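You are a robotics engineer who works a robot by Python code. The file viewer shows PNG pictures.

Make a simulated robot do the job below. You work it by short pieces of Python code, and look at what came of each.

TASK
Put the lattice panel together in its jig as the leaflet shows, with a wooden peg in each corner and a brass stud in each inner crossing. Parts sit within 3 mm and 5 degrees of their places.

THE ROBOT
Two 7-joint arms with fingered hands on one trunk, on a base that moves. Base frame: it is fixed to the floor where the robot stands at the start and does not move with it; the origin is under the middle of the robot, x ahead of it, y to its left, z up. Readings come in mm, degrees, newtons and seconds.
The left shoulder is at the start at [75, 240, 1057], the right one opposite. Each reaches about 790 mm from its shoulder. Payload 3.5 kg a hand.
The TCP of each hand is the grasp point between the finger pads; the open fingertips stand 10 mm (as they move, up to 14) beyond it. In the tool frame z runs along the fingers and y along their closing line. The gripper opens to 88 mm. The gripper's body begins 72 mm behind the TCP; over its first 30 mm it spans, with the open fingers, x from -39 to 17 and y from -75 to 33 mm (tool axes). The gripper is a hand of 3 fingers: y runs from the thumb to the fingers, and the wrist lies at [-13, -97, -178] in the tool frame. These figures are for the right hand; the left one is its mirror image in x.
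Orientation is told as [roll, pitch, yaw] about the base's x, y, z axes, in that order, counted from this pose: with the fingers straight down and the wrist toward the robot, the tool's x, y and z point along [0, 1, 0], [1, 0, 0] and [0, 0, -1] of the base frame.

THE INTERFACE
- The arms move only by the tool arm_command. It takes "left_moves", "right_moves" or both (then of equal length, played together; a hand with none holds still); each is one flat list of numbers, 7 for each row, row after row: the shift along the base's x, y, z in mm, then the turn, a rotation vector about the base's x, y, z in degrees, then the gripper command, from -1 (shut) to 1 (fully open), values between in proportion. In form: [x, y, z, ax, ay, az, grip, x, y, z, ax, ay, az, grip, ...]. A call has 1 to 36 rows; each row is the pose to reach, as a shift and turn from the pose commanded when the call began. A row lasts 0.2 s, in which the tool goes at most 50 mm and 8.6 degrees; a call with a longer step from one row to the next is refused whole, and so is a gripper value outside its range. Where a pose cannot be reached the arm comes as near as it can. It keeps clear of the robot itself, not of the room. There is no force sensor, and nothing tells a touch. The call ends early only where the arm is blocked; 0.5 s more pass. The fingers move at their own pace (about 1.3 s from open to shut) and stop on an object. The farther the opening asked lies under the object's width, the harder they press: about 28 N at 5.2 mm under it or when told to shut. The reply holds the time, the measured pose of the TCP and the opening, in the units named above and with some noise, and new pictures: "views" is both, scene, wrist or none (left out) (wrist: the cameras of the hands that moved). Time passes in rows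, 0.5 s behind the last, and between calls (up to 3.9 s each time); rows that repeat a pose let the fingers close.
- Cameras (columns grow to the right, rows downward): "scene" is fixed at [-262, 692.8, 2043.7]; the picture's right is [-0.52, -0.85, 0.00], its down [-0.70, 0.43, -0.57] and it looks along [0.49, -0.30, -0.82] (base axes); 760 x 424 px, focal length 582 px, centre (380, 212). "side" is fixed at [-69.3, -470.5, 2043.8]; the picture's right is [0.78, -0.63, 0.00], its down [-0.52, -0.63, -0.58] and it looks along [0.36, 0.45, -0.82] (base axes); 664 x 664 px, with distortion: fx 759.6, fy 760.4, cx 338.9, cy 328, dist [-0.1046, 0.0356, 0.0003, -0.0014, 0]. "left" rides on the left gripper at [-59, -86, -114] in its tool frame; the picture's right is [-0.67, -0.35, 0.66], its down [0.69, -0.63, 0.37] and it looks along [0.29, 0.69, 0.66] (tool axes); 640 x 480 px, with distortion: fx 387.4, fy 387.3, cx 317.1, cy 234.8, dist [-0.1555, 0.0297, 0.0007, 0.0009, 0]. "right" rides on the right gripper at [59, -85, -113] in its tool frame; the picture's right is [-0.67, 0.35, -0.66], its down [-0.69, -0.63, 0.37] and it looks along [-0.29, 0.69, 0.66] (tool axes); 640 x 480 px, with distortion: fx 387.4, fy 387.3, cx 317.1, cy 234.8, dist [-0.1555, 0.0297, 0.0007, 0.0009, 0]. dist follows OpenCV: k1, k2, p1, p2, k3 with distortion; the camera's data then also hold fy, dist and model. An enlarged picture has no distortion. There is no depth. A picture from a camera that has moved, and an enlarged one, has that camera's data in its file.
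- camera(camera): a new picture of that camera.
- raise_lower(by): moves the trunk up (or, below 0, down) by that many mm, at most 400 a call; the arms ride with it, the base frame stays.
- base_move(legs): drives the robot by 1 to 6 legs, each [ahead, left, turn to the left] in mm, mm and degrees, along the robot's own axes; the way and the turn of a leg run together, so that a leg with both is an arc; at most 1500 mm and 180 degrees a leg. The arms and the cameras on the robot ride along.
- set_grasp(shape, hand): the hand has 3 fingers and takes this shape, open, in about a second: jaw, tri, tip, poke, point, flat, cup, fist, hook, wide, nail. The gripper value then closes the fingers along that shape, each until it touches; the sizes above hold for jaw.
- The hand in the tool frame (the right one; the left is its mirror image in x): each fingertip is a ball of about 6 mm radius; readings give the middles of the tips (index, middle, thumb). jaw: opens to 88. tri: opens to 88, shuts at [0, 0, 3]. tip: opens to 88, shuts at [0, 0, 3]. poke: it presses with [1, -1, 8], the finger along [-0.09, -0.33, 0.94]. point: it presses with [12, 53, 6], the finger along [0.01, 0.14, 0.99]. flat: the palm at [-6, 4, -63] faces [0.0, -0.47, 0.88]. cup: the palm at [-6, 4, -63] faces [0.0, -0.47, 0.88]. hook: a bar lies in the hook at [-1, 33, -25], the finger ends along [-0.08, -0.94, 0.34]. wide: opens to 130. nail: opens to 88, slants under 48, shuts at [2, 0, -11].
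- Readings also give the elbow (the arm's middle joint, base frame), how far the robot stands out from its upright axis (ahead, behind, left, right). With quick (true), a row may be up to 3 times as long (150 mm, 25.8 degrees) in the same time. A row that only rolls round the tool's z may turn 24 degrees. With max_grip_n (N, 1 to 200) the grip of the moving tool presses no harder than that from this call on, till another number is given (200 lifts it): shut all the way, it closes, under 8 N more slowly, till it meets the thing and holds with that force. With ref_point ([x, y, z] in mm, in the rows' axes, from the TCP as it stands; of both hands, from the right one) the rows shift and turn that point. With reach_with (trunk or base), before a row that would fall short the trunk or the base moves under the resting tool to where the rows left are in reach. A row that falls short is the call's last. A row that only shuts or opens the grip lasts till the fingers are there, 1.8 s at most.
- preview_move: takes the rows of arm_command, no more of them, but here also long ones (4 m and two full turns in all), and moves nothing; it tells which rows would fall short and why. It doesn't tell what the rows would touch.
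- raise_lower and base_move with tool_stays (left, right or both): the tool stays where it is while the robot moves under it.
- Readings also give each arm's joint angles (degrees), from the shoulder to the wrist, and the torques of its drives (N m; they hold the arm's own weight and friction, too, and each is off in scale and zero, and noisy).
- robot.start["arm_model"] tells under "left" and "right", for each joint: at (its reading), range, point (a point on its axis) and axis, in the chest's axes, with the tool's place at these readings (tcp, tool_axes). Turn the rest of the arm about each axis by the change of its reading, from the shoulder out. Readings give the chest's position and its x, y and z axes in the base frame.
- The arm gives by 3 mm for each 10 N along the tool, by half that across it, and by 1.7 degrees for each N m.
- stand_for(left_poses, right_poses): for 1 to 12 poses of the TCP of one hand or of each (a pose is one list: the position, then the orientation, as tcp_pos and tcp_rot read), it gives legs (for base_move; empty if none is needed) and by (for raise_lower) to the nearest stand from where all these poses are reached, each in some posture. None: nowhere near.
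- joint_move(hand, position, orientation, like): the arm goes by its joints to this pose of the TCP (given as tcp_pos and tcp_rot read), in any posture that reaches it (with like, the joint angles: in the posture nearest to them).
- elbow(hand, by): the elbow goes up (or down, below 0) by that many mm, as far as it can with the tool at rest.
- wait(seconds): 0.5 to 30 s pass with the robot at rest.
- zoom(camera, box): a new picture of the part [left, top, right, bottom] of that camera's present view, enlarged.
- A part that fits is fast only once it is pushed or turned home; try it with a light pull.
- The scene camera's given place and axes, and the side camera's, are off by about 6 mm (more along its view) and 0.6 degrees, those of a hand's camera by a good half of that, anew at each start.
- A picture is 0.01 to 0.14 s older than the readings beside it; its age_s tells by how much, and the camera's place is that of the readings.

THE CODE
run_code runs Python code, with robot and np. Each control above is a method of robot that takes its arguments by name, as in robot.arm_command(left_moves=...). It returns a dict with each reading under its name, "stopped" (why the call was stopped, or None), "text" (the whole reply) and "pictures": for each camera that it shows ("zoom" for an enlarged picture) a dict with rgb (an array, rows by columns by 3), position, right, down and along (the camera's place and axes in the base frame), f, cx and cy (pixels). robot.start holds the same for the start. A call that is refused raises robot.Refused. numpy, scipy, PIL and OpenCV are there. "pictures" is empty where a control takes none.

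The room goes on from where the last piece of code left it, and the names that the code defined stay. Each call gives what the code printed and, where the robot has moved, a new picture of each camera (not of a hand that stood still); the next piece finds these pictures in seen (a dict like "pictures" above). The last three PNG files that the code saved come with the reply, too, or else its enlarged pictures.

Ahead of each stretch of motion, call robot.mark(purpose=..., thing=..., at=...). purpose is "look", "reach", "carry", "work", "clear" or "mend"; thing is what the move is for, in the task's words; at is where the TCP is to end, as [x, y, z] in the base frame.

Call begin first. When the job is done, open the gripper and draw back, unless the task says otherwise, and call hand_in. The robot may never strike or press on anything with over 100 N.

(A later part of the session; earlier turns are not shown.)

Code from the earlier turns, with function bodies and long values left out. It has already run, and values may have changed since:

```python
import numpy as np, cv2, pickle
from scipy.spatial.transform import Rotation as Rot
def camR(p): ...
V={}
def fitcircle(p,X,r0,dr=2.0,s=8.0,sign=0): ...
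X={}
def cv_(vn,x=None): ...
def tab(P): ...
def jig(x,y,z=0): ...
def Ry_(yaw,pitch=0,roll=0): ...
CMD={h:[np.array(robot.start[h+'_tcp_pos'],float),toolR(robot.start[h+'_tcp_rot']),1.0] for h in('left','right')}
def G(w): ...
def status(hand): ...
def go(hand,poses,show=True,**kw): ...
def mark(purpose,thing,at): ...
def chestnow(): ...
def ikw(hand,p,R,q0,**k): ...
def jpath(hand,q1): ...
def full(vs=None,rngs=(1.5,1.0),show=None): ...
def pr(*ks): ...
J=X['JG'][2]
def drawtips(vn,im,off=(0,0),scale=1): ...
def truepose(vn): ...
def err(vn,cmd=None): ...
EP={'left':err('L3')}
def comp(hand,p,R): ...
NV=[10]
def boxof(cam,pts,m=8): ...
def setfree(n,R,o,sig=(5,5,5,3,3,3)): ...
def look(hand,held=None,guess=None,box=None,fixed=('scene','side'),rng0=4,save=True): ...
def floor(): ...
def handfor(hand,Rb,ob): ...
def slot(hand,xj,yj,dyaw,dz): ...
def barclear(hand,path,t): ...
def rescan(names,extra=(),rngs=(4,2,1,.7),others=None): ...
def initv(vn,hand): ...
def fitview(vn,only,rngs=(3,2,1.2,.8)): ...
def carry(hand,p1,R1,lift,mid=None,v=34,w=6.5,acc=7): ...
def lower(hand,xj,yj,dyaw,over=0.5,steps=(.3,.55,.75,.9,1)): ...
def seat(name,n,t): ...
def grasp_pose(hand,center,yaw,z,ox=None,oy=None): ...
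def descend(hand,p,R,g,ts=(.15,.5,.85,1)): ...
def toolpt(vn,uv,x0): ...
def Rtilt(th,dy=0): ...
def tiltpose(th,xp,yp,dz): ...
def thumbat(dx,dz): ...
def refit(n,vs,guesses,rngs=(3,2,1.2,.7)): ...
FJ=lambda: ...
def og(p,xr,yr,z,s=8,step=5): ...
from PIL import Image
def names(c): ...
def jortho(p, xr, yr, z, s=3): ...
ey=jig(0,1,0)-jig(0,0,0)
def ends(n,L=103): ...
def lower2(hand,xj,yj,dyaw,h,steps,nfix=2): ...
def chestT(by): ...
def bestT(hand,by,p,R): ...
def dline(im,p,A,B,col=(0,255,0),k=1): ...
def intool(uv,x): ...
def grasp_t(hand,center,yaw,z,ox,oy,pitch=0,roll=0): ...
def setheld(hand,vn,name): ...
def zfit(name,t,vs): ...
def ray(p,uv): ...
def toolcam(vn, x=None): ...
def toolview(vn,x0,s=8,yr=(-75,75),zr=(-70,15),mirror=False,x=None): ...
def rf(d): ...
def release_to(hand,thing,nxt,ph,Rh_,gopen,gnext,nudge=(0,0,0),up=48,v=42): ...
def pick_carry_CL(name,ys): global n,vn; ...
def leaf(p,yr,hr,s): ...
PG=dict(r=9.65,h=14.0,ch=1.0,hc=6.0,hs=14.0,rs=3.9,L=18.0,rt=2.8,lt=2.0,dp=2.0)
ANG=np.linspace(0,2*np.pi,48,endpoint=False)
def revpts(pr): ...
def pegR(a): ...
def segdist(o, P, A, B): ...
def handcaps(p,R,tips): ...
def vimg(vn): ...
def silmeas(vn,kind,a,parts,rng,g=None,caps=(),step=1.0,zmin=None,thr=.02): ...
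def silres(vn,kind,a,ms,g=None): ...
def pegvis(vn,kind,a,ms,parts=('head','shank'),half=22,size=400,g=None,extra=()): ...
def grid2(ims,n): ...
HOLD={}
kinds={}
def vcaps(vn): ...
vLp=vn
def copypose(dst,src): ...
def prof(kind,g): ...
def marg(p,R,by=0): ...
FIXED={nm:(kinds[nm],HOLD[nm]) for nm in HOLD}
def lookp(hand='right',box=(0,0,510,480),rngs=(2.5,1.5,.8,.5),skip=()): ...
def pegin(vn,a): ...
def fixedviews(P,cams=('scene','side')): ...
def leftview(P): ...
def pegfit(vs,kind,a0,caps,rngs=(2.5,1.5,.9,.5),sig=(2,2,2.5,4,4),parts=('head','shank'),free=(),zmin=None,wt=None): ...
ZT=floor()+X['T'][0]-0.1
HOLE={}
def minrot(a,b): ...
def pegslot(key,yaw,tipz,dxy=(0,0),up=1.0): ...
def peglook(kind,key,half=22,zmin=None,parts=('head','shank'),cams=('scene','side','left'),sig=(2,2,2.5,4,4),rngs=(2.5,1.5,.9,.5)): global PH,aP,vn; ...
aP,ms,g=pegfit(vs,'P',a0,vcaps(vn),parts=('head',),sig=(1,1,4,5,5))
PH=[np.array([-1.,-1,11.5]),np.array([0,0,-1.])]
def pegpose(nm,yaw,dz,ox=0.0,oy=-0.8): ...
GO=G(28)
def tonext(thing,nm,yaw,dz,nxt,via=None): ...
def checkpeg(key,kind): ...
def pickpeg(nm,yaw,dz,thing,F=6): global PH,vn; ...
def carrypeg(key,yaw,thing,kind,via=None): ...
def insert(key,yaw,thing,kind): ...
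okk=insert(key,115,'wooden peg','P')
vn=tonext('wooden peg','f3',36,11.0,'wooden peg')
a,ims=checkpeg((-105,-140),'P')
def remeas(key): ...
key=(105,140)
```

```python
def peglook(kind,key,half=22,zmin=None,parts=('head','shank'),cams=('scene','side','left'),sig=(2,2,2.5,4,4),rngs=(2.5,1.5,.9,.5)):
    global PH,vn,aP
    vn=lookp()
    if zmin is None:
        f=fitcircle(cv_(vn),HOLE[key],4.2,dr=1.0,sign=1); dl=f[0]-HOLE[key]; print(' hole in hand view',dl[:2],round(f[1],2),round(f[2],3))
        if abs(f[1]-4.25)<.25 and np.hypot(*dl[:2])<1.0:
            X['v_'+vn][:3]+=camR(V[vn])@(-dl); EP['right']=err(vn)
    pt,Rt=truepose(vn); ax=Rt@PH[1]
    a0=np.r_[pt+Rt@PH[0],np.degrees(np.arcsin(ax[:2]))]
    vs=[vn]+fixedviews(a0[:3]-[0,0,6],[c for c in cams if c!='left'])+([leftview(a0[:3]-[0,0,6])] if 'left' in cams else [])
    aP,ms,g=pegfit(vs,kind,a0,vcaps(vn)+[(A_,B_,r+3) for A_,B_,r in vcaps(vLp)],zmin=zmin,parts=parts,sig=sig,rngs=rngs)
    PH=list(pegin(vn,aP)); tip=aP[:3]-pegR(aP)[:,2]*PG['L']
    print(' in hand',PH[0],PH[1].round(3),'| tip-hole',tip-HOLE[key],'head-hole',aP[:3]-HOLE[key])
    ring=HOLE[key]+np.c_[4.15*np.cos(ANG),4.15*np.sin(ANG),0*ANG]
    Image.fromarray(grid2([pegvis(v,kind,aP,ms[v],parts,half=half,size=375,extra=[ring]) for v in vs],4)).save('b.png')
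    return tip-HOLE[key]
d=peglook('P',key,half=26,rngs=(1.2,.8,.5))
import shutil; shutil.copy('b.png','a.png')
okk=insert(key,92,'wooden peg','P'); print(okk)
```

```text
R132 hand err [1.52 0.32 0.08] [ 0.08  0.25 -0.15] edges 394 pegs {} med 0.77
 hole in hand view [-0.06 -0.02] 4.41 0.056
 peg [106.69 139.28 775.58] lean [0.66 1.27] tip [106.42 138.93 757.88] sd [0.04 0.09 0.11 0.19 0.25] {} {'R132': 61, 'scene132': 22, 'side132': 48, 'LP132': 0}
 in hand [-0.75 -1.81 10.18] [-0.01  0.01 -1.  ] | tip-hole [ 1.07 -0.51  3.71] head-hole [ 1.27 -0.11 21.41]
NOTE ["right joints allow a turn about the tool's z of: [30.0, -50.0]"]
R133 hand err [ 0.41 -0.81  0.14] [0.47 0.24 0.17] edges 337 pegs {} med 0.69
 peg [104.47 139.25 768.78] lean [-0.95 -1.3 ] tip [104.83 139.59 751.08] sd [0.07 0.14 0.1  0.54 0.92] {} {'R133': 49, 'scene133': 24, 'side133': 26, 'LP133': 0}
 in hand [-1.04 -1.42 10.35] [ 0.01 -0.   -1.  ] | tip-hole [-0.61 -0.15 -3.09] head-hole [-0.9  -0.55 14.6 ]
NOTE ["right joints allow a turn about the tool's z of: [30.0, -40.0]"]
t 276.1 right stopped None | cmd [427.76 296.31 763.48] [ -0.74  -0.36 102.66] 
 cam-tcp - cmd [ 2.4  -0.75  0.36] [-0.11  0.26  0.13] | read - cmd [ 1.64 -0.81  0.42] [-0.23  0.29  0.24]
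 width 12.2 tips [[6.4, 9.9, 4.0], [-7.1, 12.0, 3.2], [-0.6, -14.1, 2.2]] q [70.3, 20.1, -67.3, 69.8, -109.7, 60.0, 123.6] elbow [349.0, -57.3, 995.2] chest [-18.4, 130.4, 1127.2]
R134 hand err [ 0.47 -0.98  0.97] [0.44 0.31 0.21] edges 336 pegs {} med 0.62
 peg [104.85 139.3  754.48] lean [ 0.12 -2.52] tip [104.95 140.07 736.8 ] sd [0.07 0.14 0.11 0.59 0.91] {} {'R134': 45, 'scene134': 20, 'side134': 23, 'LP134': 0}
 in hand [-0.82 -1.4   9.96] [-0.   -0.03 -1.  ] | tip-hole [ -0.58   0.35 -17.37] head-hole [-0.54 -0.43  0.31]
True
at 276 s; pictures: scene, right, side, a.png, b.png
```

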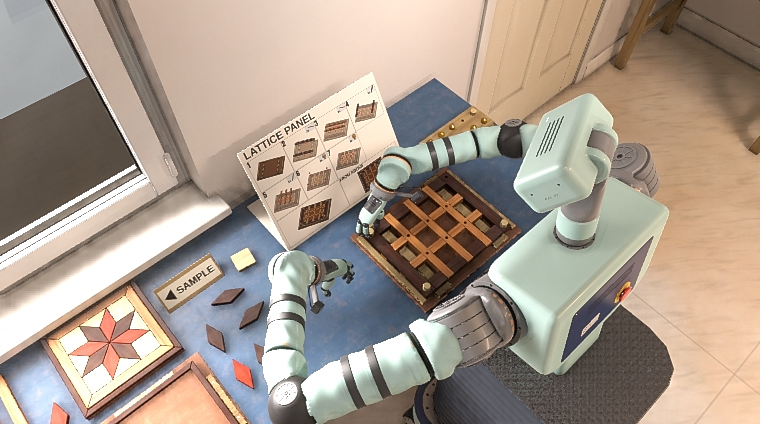

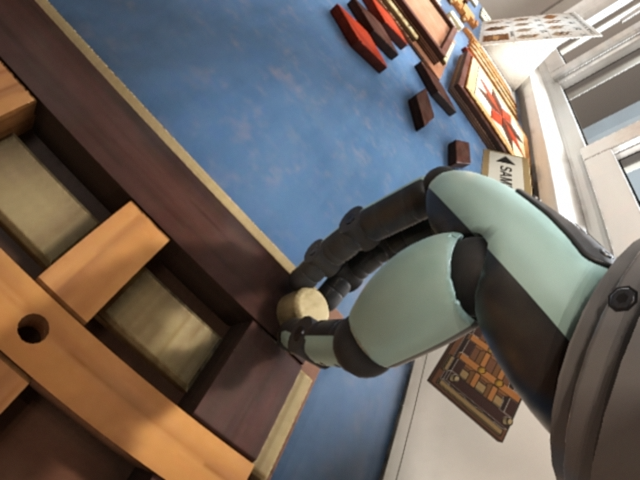

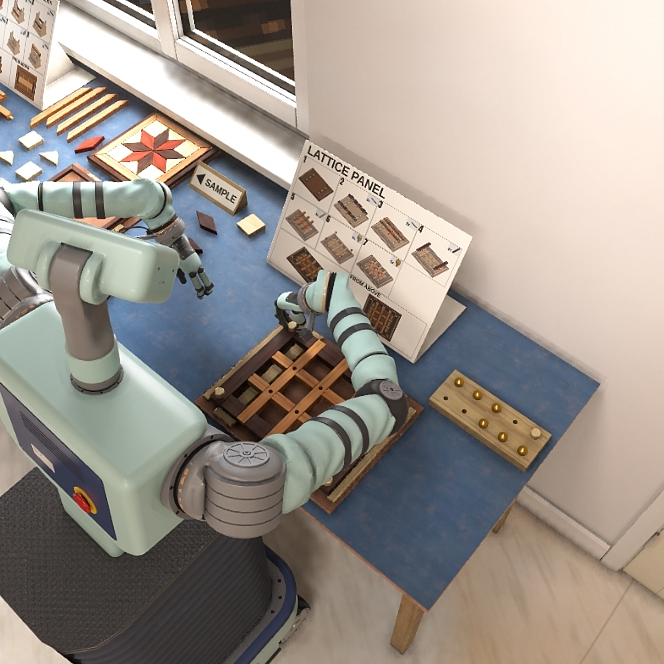

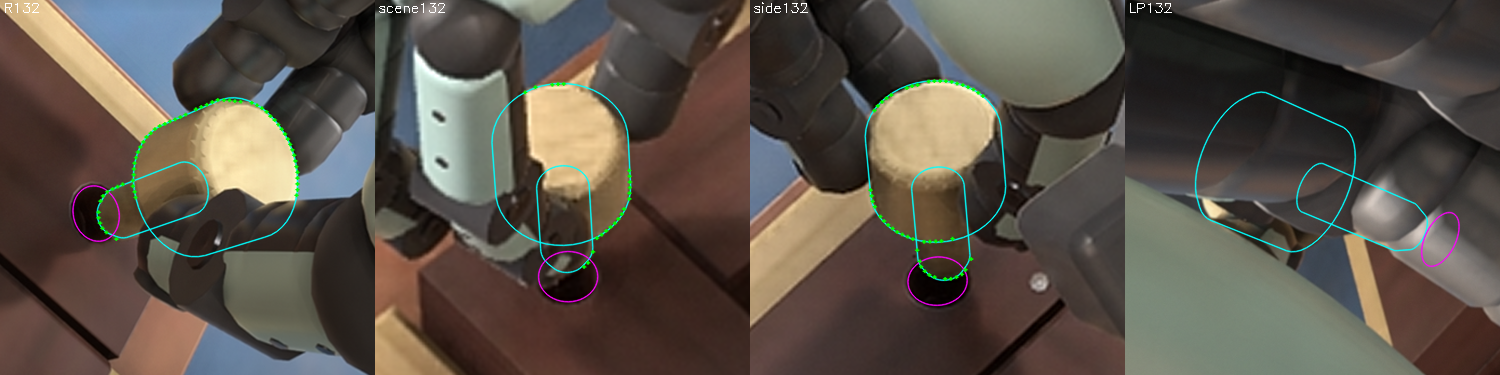

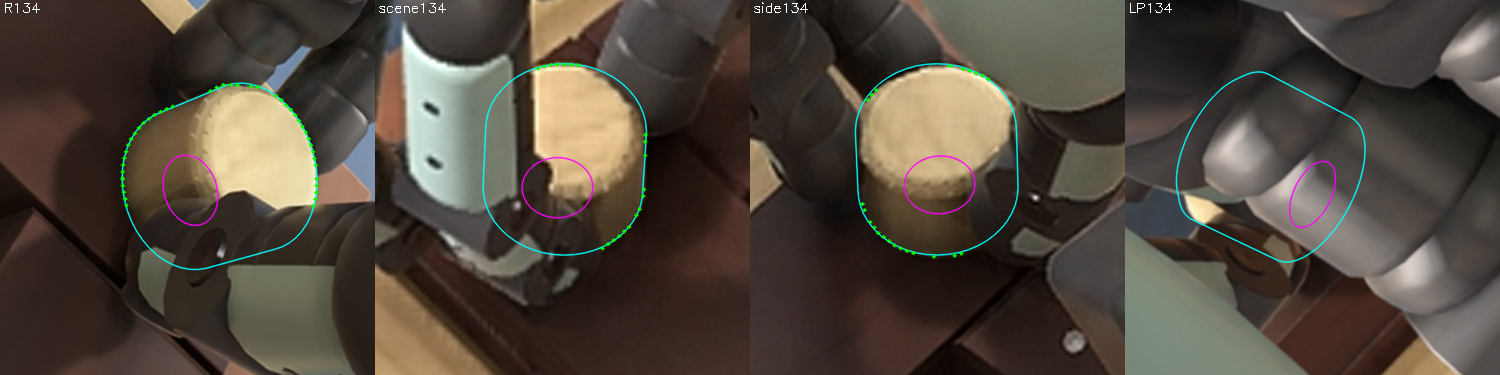

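```python
def checkpeg(key,kind):
    NV[0]+=1; a0=np.r_[HOLE[key],0,0]
    vs=fixedviews(a0[:3])+[leftview(a0[:3])]
    a,ms,g=pegfit(vs,kind,a0,[(A_,B_,r+3) for A_,B_,r in vcaps(vLp)],parts=('head',),sig=(1,1,4,3,3),rngs=(2,1.2,.8,.5))
    print(' seated?',key,(a[:3]-HOLE[key]).round(2))
    return a,[pegvis(v,kind,a,ms[v],['head'],half=20,size=330) for v in vs]
vn=tonext('wooden peg','f4',28,11.0,'wooden peg',via=(jig(135,-130,798),Ry_(J+62),GO,60))
a,ims=checkpeg((105,140),'P'); FIXED['C']=('P',np.r_[a[:2],ZT,0,0])
Image.fromarray(grid2(ims,3)).save('c.png')
key=(105,-140); remeas(key)
o=pegin(vn,HOLD['f4'])[0]; assert abs(o[0])<4 and abs(o[1])<4
pickpeg('f4',28,11.0,'wooden peg')
assert abs(PH[0][0])<2.5
d=carrypeg(key,70,'wooden peg','P')
```

```text
NOTE ["right joints allow a turn about the tool's z of: [30.0, -40.0]"]
every row is in reach 19
NOTE ["right joints allow a turn about the tool's z of: [10.0, -20.0]"]
t 282.3 right stopped None | cmd [ 643.22 -193.24  770.12] [ 0.02 -0.14 38.36] 
 cam-tcp - cmd [2.57 0.41 0.94] [0.02 0.24 0.03] | read - cmd [ 2.68 -0.76  0.08] [-0.1   0.1   0.04]
 width 28.3 tips [[8.0, 20.1, 4.5], [-7.0, 20.0, 2.9], [-0.4, -20.2, 1.3]] q [51.5, 60.3, -45.3, 52.2, -92.6, 53.0, 123.7] elbow [296.5, -277.4, 1025.8] chest [-17.9, 128.8, 1125.8]
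R135 hand err [ 1.61 -0.87  0.13] [-0.17  0.19  0.03] edges 0 pegs {'n2': 36, 'n3': 35, 'n4': 32, 'f0': 35, 'f1': 33, 'f2': 34, 'f4': 33} med 0.58
peg in tool [ 0.56 -0.06 26.53]
 peg [105.17 138.91 753.81] lean [ 0.71 -0.24] tip [104.96 139.02 736.12] sd [0.1  0.1  0.09 0.77 0.77] {} {'scene136': 66, 'side136': 74, 'LP136': 0}
 seated? (105, 140) [-0.15 -0.76 -0.36]
 hole scene137 [-0.1   0.07] 4.29 0.047 True
 hole side137 [-0.02 -0.37] 4.36 0.031 True
NOTE ["right joints allow a turn about the tool's z of: [10.0, -10.0]"]
t 284.9 right stopped None | cmd [ 643.41 -192.37  754.58] [ 0.02 -0.25 38.49] 
 cam-tcp - cmd [ 3.81  0.19 -0.21] [-0.02  0.27 -0.16] | read - cmd [ 2.19 -0.73  0.22] [-0.17  0.19 -0.09]
 width 13.0 tips [[7.0, 9.8, 2.4], [-8.0, 11.6, 2.7], [0.1, -13.6, 2.1]] q [51.3, 58.0, -45.1, 49.0, -91.8, 52.3, 121.2] elbow [299.2, -271.7, 1019.1] chest [-17.9, 128.9, 1125.8]
R138 hand err [ 1.9  -0.97  0.13] [-0.26  0.12 -0.11] edges 0 pegs {'n2': 40, 'n3': 34, 'n4': 34, 'f0': 21, 'f1': 35, 'f2': 36} med 0.65
 peg [ 227.9  -380.43  744.59] lean [-2.64  0.07] tip [ 228.7  -380.6   726.91] sd [0.1  0.07 0.07 0.65 0.64] {} {'R138': 37, 'scene138': 19, 'side138': 8, 'LP138': 22}
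 in hand [-0.63 -0.69 10.12] [ 0.03 -0.04 -1.  ]
every row is in reach 15 min z in transit 806.6
NOTE ["right joints allow a turn about the tool's z of: [40.0, -280.0]"]
t 288.2 right stopped None | cmd [478.38  19.84 785.58] [ 0.69  1.   80.42] 
 cam-tcp - cmd [0.96 2.07 1.72] [-0.1  -0.08  0.06] | read - cmd [0.82 0.16 0.52] [-0.2   0.05  0.08]
 width 14.4 tips [[7.7, 10.1, 3.1], [-8.0, 11.6, 2.7], [-0.1, -14.5, 1.8]] q [51.1, 62.6, -54.8, 98.2, -104.2, 56.7, 130.0] elbow [292.7, -284.3, 1030.2] chest [-18.2, 129.3, 1125.9]
R139 hand err [0.39 1.06 0.26] [-0.21  0.14  0.11] edges 952 pegs {'f0': 22, 'C': 26} med 0.52
 hole in hand view [-0.12 -0.14] 4.08 0.095
 peg [ 102.79 -139.95  776.47] lean [4.22 1.88] tip [ 101.4  -140.29  758.82] sd [0.06 0.06 0.1  0.19 0.23] {} {'R139': 60, 'scene139': 38, 'side139': 36, 'LP139': 0}
 in hand [ 0.19 -1.56  9.42] [-0.05  0.02 -1.  ] | tip-hole [-3.02 -0.59  4.65] head-hole [-1.72 -0.01 22.3 ]
at 288 s; pictures: scene, right, side, c.png, a.png, b.png
```

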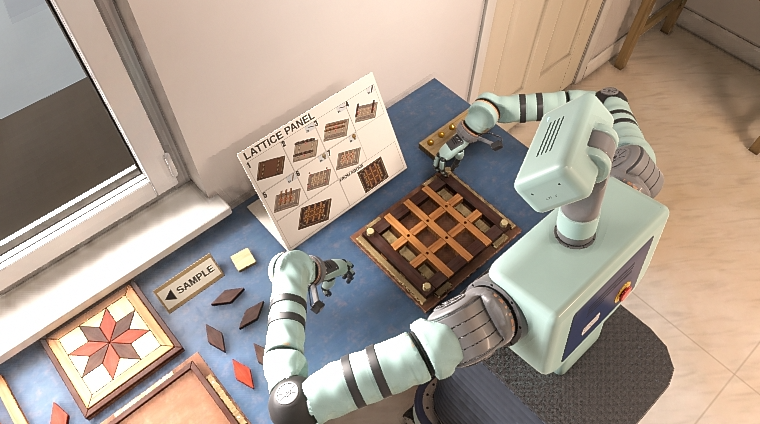

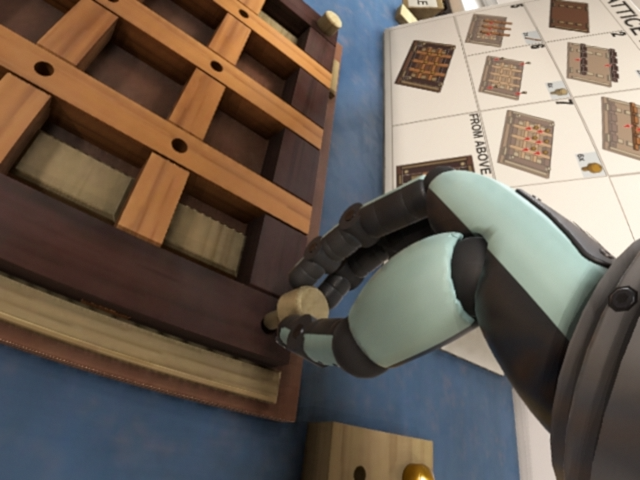

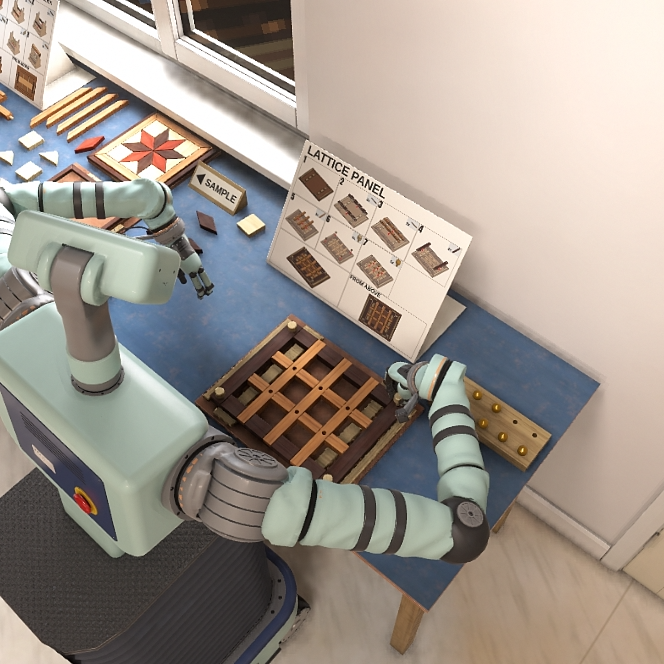

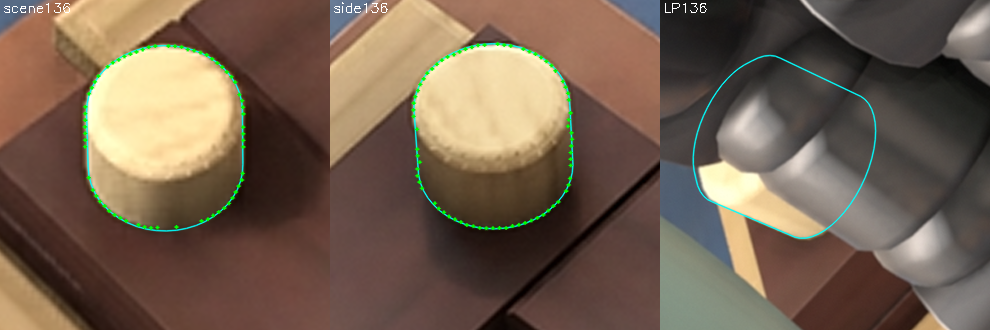

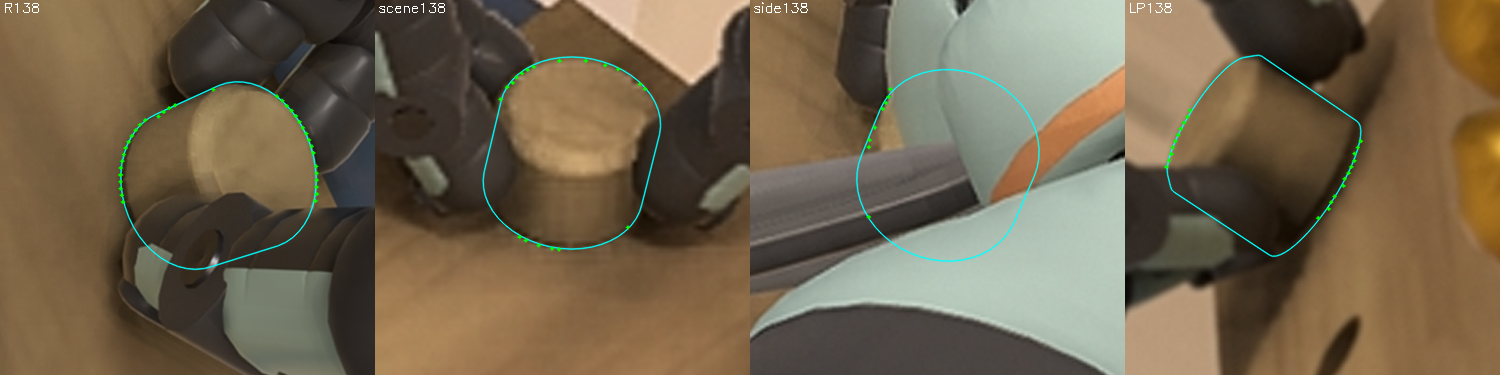

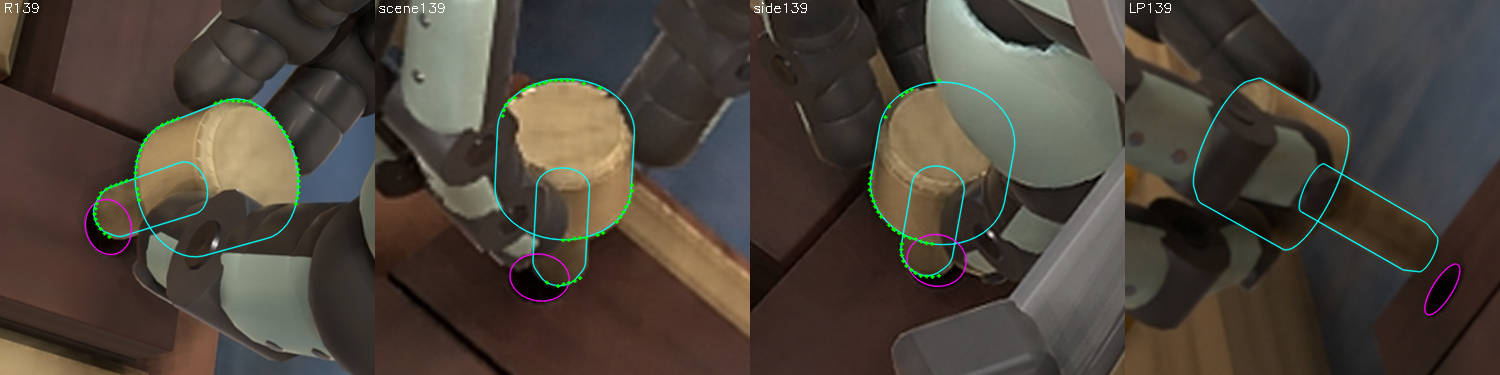

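```python
import inspect
d=peglook('P',key,half=26)
print(CMD['right'][0], EP['right'])
p,R=pegslot(key,70,3.6,up=.7); print(p-CMD['right'][0], np.degrees(Rot.from_matrix(R@CMD['right'][1].T).as_rotvec()))
```

```text
R140 hand err [0.39 1.06 0.27] [-0.21  0.14  0.11] edges 954 pegs {'f0': 24, 'C': 29} med 0.52
 hole in hand view [-0.13 -0.21] 4.07 0.086
 peg [ 102.8  -139.92  776.51] lean [4.34 2.02] tip [ 101.37 -140.29  758.88] sd [0.06 0.06 0.1  0.2  0.25] {} {'R140': 63, 'scene140': 35, 'side140': 34, 'LP140': 0}
 in hand [ 0.19 -1.6   9.38] [-0.06  0.03 -1.  ] | tip-hole [-3.05 -0.61  4.7 ] head-hole [-1.72  0.02 22.34]
[478.38  19.84 785.58] (array([0.52, 1.27, 0.27]), array([-0.21,  0.14,  0.11]))
[ 1.48 -0.22 -0.98] [ 1.74 -3.33  0.  ]
at 288 s; pictures: b.png
```

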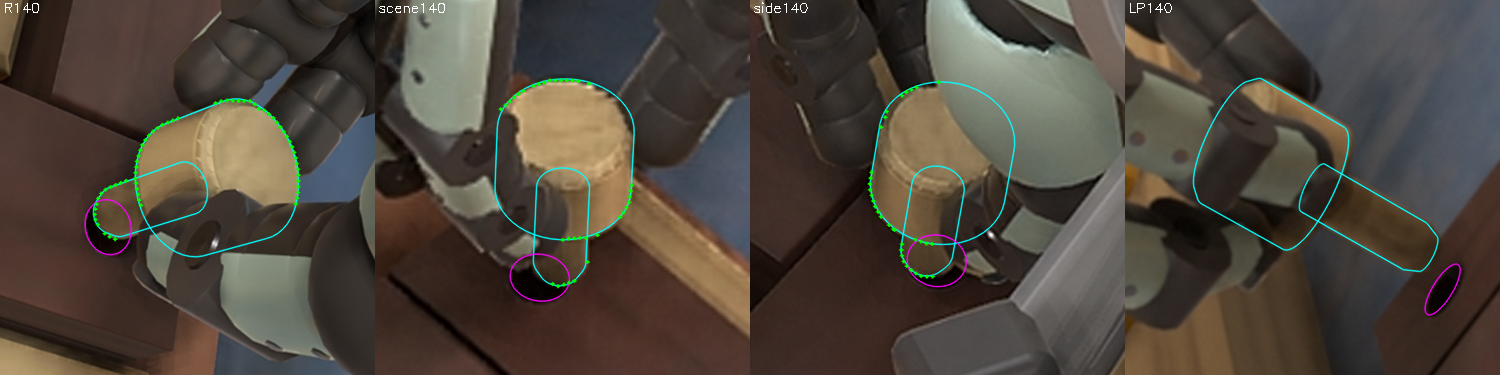

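```python
path=[pegslot(key,70,z,up=.8)+(-1,) for z in(4.0,3.0)]
mark('carry','wooden peg',path[-1][0]+[0,0,-21])
go('right',path,show=False)
d=peglook('P',key,half=26)
if np.hypot(*d[:2])<1.2:
    def insert2(key,yaw,thing,kind,zs=(3.6,2.0,0,-3.0)):
        path=[pegslot(key,yaw,z,up=.7)+(-1,) for z in zs]
        mark('carry',thing,path[-1][0]+[0,0,-15])
        go('right',path,show=False)
        z0=PH[0][2]; ax0=PH[1].copy()
        d=peglook(kind,key,zmin=ZT+.3,rngs=(2,1.3,.9,.5),sig=(1.5,1.5,2.5,2,2))
        if d[2]>-1.8 or abs(PH[0][2]-z0)>1.3 or np.hypot(*d[:2])>1.5: print('NOT IN'); return False
        pa,Ra,_=CMD['right']; h=aP[2]-ZT; dxy=-.6*(aP[:2]-HOLE[key][:2])
        path=[(pa+np.r_[dxy,-(h+.9)*t],Ra,-1) for t in(.18,.48,.78,.95,1)]
        go('right',path)
        d=peglook(kind,key,zmin=ZT-1,parts=('head',),rngs=(3,1.5,.9,.5),sig=(1,1,4,2,2))
        return aP[2]-ZT<1.5
    print(insert2(key,70,'wooden peg','P',zs=(2.0,0,-3.0)))
```

```text
NOTE ["right joints allow a turn about the tool's z of: [40.0, -270.0]"]
R141 hand err [1.75 0.86 0.12] [-0.11  0.34  0.06] edges 910 pegs {'f0': 26, 'C': 27} med 0.48
 hole in hand view [0.17 0.1 ] 4.42 0.072
 peg [ 105.86 -140.72  774.49] lean [1.04 0.4 ] tip [ 105.52 -140.78  756.79] sd [0.05 0.05 0.08 0.19 0.22] {} {'R141': 57, 'scene141': 39, 'side141': 33, 'LP141': 0}
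 in hand [ 0.03 -1.35  9.62] [-0.06  0.03 -1.  ] | tip-hole [ 1.12 -0.33  2.62] head-hole [ 1.44 -0.21 20.31]
NOTE ["right joints allow a turn about the tool's z of: [40.0, -270.0]"]
R142 hand err [ 1.18  0.03 -0.63] [-0.14  0.36 -0.02] edges 883 pegs {'f0': 29, 'C': 27} med 0.48
 peg [ 104.13 -140.81  768.2 ] lean [ 1.65 -0.02] tip [ 103.63 -140.71  750.51] sd [0.07 0.07 0.09 0.52 0.51] {} {'R142': 45, 'scene142': 27, 'side142': 26, 'LP142': 0}
 in hand [ 0.19 -1.37  9.53] [-0.07  0.03 -1.  ] | tip-hole [-0.76 -0.61 -3.66] head-hole [-0.25 -0.62 14.03]
NOTE ["right joints allow a turn about the tool's z of: [40.0, -270.0]"]
t 291.1 right stopped None | cmd [478.74  20.27 763.46] [-2.61 -1.44 80.48] 
 cam-tcp - cmd [2.63 1.33 0.67] [-0.13  0.12 -0.  ] | read - cmd [2.06 0.33 0.64] [-0.12  0.13 -0.08]
 width 13.2 tips [[7.7, 10.1, 3.1], [-7.5, 10.8, 2.8], [-0.1, -14.5, 1.8]] q [47.2, 61.4, -54.0, 97.7, -105.3, 50.7, 128.9] elbow [281.5, -288.3, 1014.4] chest [-19.5, 128.3, 1126.3]
R143 hand err [1.08 0.89 0.85] [-0.14  0.31  0.02] edges 802 pegs {'f0': 22, 'C': 29} med 0.46
 peg [ 104.91 -139.7   754.44] lean [ 2.08 -1.07] tip [ 104.34 -139.26  736.75] sd [0.1  0.11 0.1  0.78 0.75] {} {'R143': 42, 'scene143': 28, 'side143': 26, 'LP143': 0}
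 in hand [-0.3  -1.28  9.87] [-0.08  0.01 -1.  ] | tip-hole [ -0.32   0.96 -17.42] head-hole [0.32 0.62 0.27]
True
at 291 s; pictures: scene, right, side, b.png
```

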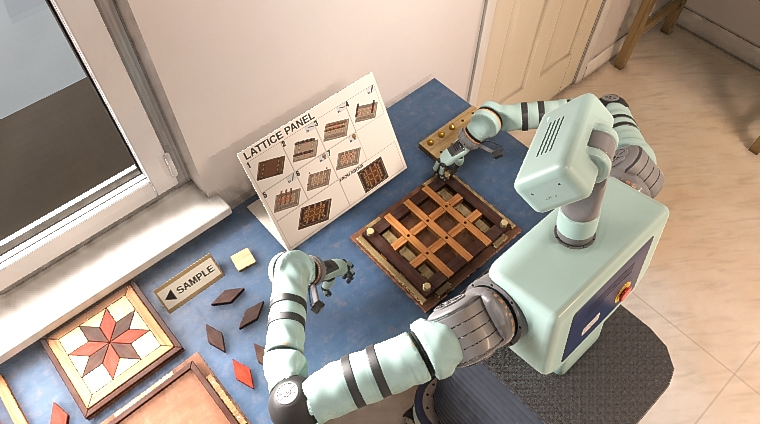

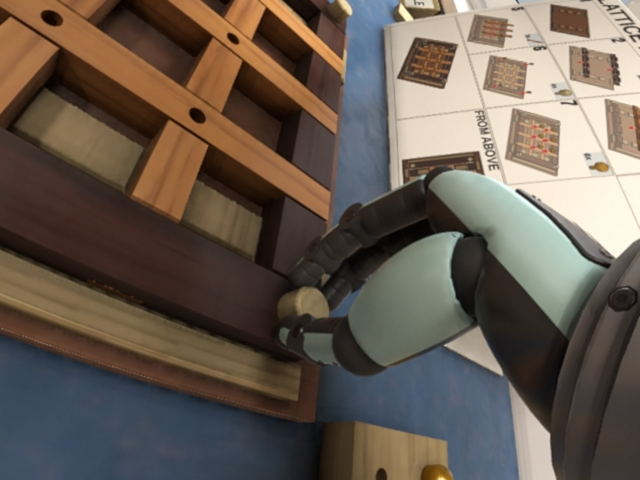

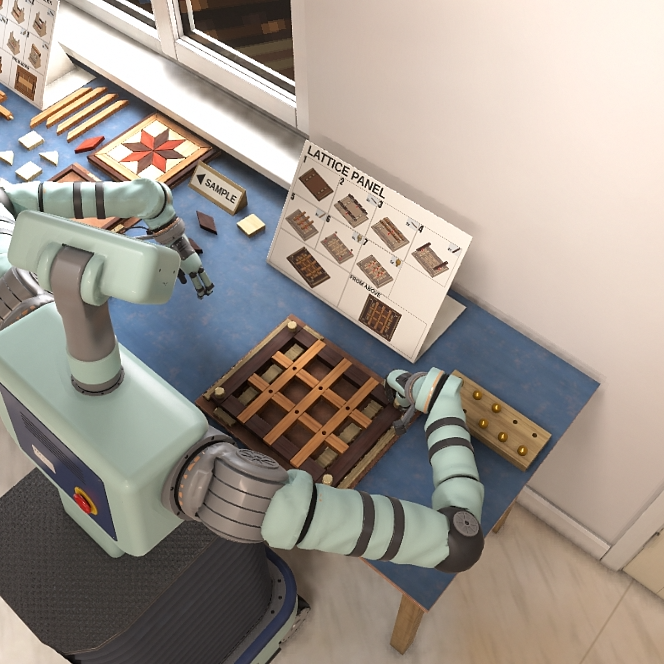

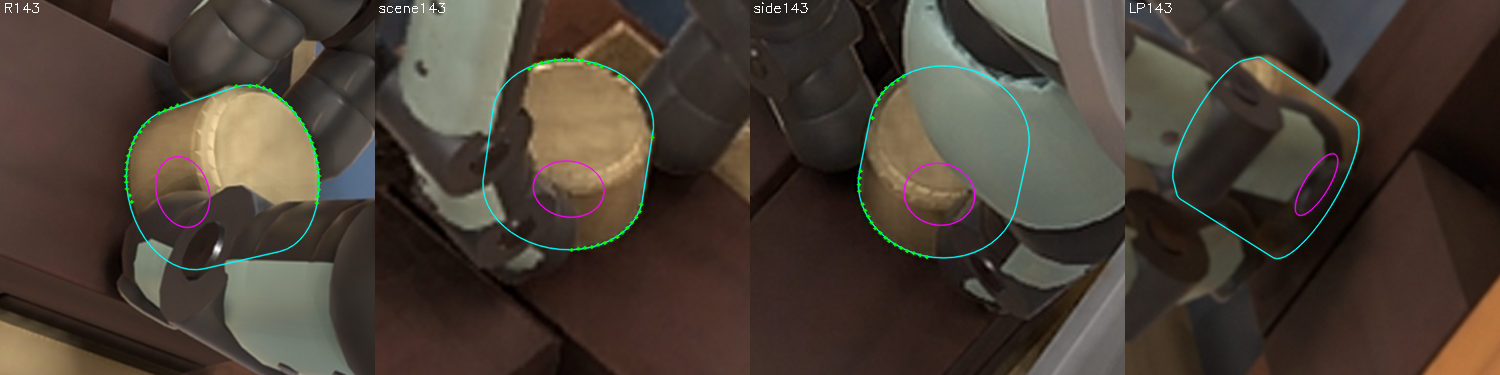

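```python
print(PG); print({k:(tab(v[:3]).round(1),v[3:].round(1)) for k,v in HOLD.items()}); print(kinds); print(FIXED.keys())
NV[0]+=1
ims=[]
for nm in ['n2','f1']:
    for v in fixedviews(HOLD[nm][:3]):
        ims.append(pegvis(v,'S',HOLD[nm],[],['head'],half=22,size=375))
Image.fromarray(grid2(ims,4)).save('a.png')
```

```text
{'r': 9.38, 'h': np.float64(13.203659999270833), 'ch': 1.0, 'hc': 9.0, 'hs': 14.9, 'rs': 3.65, 'L': 17.7, 'rt': 2.8, 'lt': 2.0, 'dp': np.float64(6.965348859351434), 'h2': 11.6}
{'n0': (array([ 182.3, -199.9,  743.7]), array([0., 0.])), 'n1': (array([ 182.3, -244.8,  743.7]), array([0., 0.])), 'n2': (array([ 182.3, -289.8,  743.7]), array([0., 0.])), 'n3': (array([ 182.3, -334.8,  743.7]), array([0., 0.])), 'n4': (array([ 182.3, -379.8,  743.7]), array([0., 0.])), 'f0': (array([ 227.3, -199.9,  743.7]), array([0., 0.])), 'f1': (array([ 227.2, -244.8,  743.7]), array([0., 0.])), 'f2': (array([ 227.2, -289.8,  743.7]), array([0., 0.])), 'f3': (array([ 227.3, -334.8,  743.7]), array([0., 0.])), 'f4': (array([ 227.3, -379.8,  743.7]), array([0., 0.]))}
{'n0': 'P', 'n1': 'P', 'n2': 'S', 'n3': 'S', 'n4': 'S', 'f0': 'S', 'f1': 'S', 'f2': 'S', 'f3': 'P', 'f4': 'P'}
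dict_keys(['n2', 'n3', 'n4', 'f0', 'f1', 'f2', 'A', 'B', 'C'])
at 291 s; pictures: a.png
```

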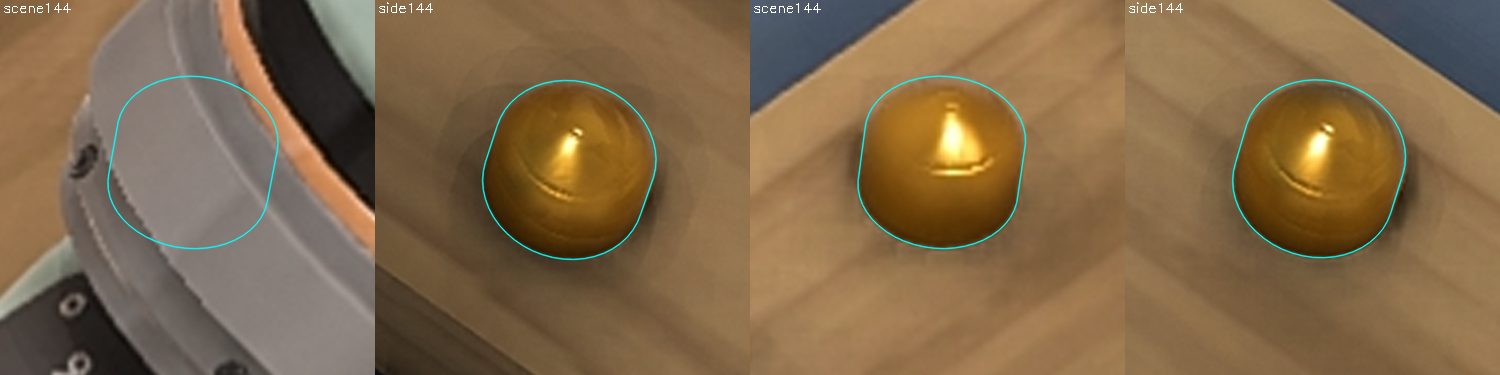

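```python
vn=tonext('wooden peg','f0',60,9.6,'brass stud')
a,ims=checkpeg((105,-140),'P'); FIXED['D']=('P',np.r_[a[:2],ZT,0,0])
key=(-35,70); remeas(key)
ims.append(pegvis(vn,'S',HOLD['f0'],V[vn]['ms'].get('f0',[]),['head'],half=30,size=330))
Image.fromarray(grid2(ims,4)).save('a.png')
```

```text
NOTE ["right joints allow a turn about the tool's z of: [40.0, -270.0]"]
every row is in reach 10
NOTE ["right joints allow a turn about the tool's z of: [30.0, -30.0]"]
t 294.8 right stopped None | cmd [610.06 -16.12 768.72] [-0.06 -0.13 70.36] 
 cam-tcp - cmd [3.91 1.25 1.32] [-0.02  0.2  -0.03] | read - cmd [2.74 0.72 0.78] [-0.07  0.19 -0.06]
 width 27.7 tips [[6.8, 19.8, 3.2], [-6.4, 20.5, 3.7], [0.6, -19.0, 2.0]] q [59.8, 49.5, -52.8, 58.8, -94.6, 61.9, 108.3] elbow [330.3, -220.7, 1015.7] chest [-18.9, 128.6, 1126.2]
R145 hand err [1.3  0.07 1.25] [-0.17 -0.16 -0.14] edges 130 pegs {'f0': 28, 'f1': 39} med 0.74
peg in tool [-0.37 -0.71 26.25]
 peg [ 105.34 -140.42  753.9 ] lean [-0.29 -0.12] tip [ 105.44 -140.4   736.2 ] sd [0.1  0.08 0.1  0.74 0.68] {} {'scene146': 52, 'side146': 78, 'LP146': 0}
 seated? (105, -140) [ 0.88 -0.01 -0.27]
 hole scene147 [ 0.07 -0.02] 4.18 0.041 True
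 hole side147 [ 0.07 -0.17] 4.26 0.039 True
at 295 s; pictures: scene, right, side, a.png
```

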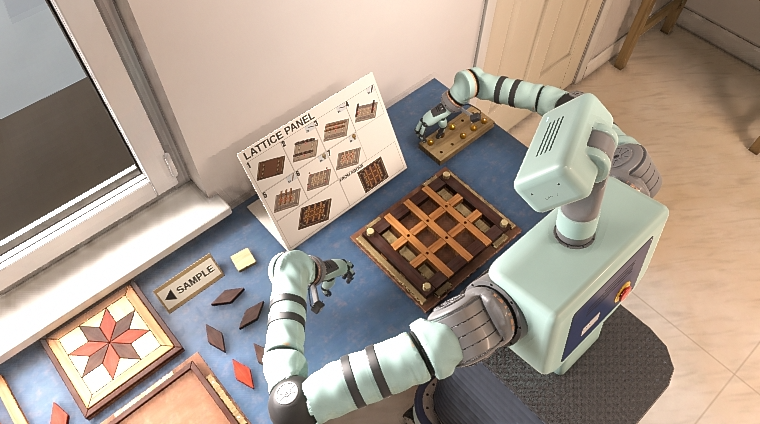

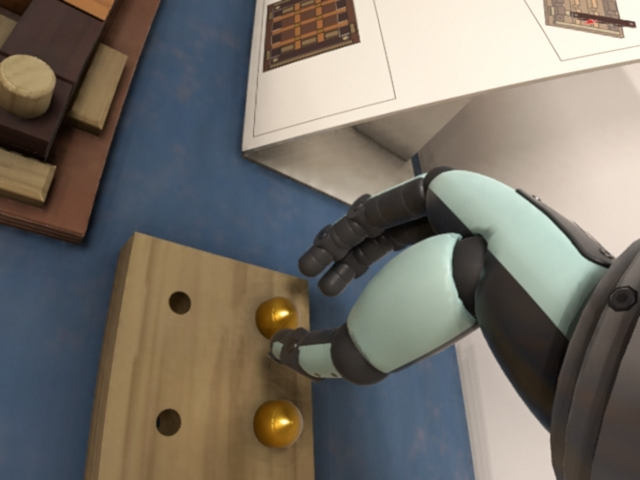

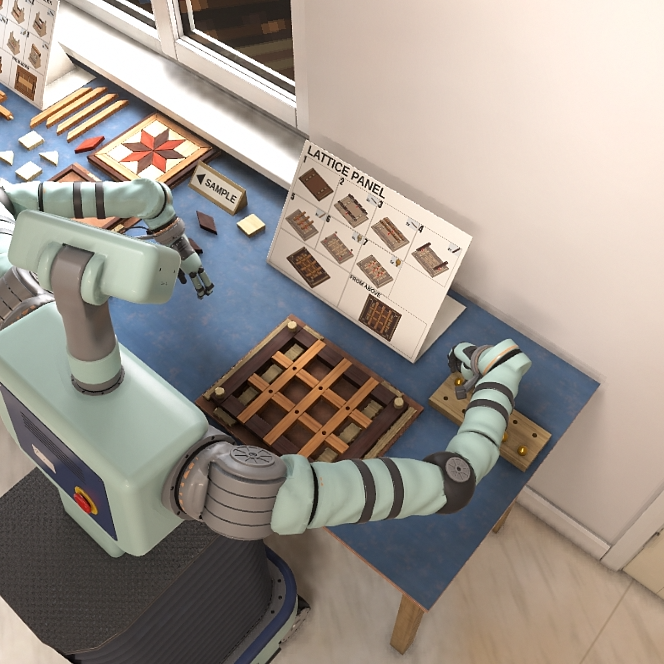

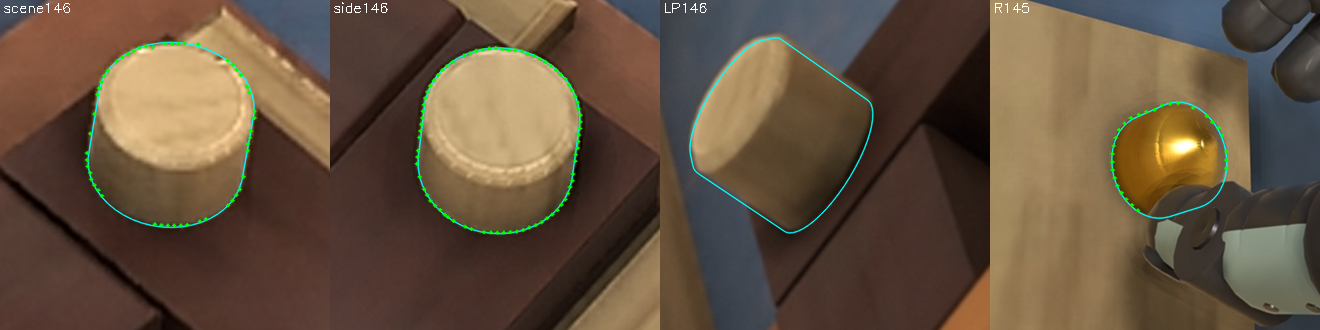

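```python
pickpeg('f0',60,9.6,'brass stud',F=6)
```

```text
NOTE ["right joints allow a turn about the tool's z of: [30.0, -20.0]"]
t 296.9 right stopped None | cmd [610.56 -16.19 752.07] [ 0.21 -0.11 70.65] 
 cam-tcp - cmd [2.87 0.69 0.56] [-0.3  -0.14  0.15] | read - cmd [0.74 1.29 0.23] [-0.23 -0.03  0.15]
 width 12.7 tips [[7.3, 10.9, 2.2], [-6.7, 10.7, 4.6], [-0.1, -14.7, 3.0]] q [59.3, 47.5, -52.8, 55.5, -93.8, 61.5, 105.2] elbow [330.4, -212.0, 1008.3] chest [-19.1, 128.5, 1126.2]
R148 hand err [1.4  0.3  0.05] [-0.38  0.03  0.1 ] edges 102 pegs {'f1': 39, 'D': 55} med 0.47
 peg [ 227.12 -200.68  743.48] lean [ 0.55 -3.15] tip [ 227.13 -199.69  725.81] sd [0.11 0.11 0.14 0.72 0.81] {} {'R148': 39, 'scene148': 23, 'side148': 24, 'LP148': 0}
 in hand [-0.28 -1.76  8.64] [-0.03 -0.05 -1.  ]
at 297 s; pictures: scene, right, side, a.png
```

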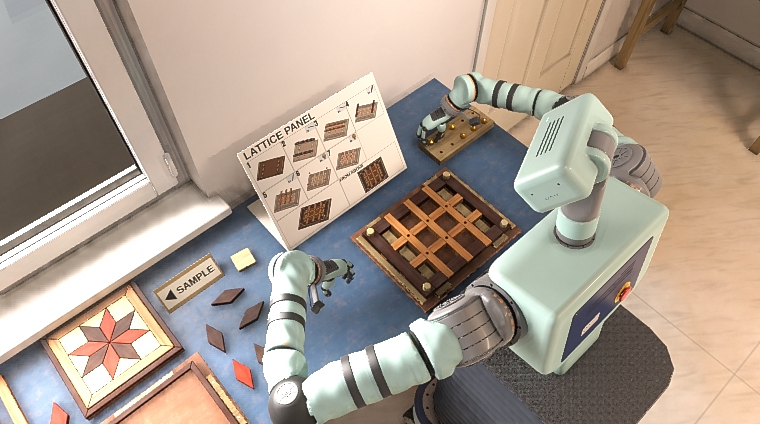

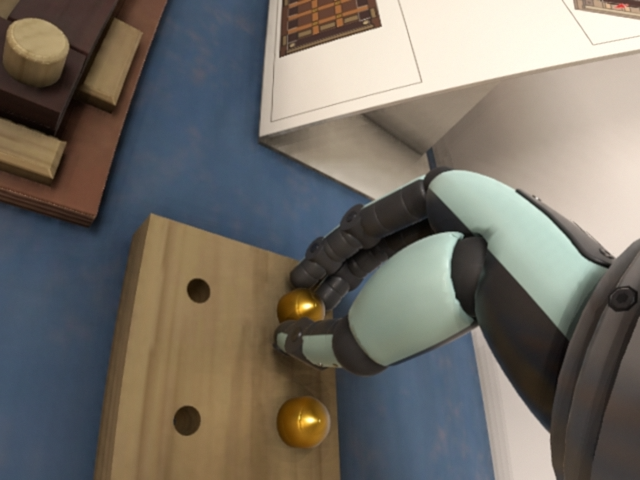

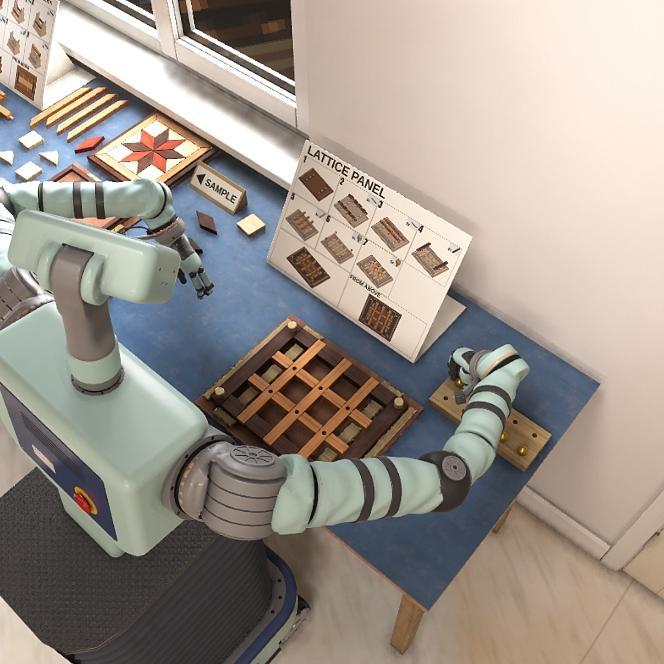

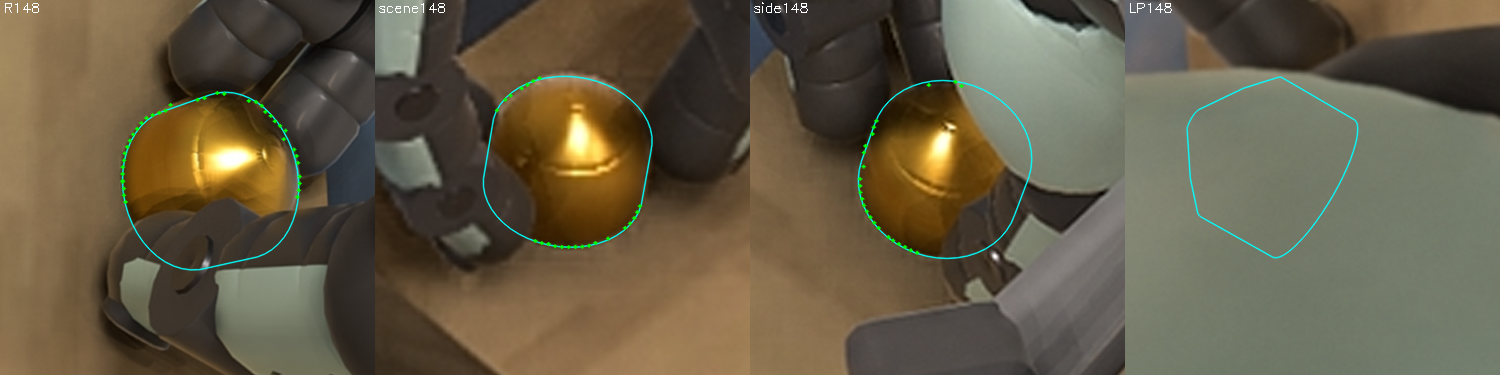

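```python
pa,Ra,_=CMD['right']
mark('carry','brass stud',pa+[0,0,28])
go('right',[(pa+[0,0,z],Ra,-1) for z in(3,10,20,28)])
vn=lookp()
pt,Rt=truepose(vn); ax=Rt@PH[1]
a0=np.r_[pt+Rt@PH[0],np.degrees(np.arcsin(ax[:2]))]
vs=[vn]+fixedviews(a0[:3]-[0,0,6])
a,ms,g=pegfit(vs,'S',a0,vcaps(vn),free=('L','rs'))
PHs=pegin(vn,a); print(PHs)
Image.fromarray(grid2([pegvis(v,'S',a,ms[v],half=28,size=480,g=g) for v in vs],3)).save('a.png')
```

```text
NOTE ["right joints allow a turn about the tool's z of: [30.0, -30.0]"]
t 298.2 right stopped None | cmd [610.56 -16.19 780.07] [ 0.21 -0.11 70.65] 
 cam-tcp - cmd [ 2.45  0.25 -0.58] [-0.24 -0.14  0.17] | read - cmd [ 1.84 -0.51  0.43] [-0.23 -0.03  0.15]
 width 12.8 tips [[7.3, 10.9, 2.2], [-7.7, 11.2, 3.8], [0.5, -14.2, 1.8]] q [60.5, 50.6, -53.0, 60.3, -94.6, 62.8, 108.9] elbow [332.0, -223.6, 1022.6] chest [-18.9, 128.4, 1126.2]
R149 hand err [ 1.03 -0.11 -1.29] [-0.38  0.14  0.27] edges 125 pegs {'f1': 39, 'D': 46} med 0.71
 peg [ 226.52 -200.89  770.89] lean [ 1.61 -1.22] tip [ 226.09 -200.42  753.05] sd [0.08 0.07 0.13 0.37 0.33 0.22 0.08] {'L': np.float64(17.85), 'rs': np.float64(3.02)} {'R149': 50, 'scene149': 24, 'side149': 29}
(array([-0.08, -1.73,  7.9 ]), array([-0.03, -0.02, -1.  ]))
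at 298 s; pictures: scene, right, side, a.png
```

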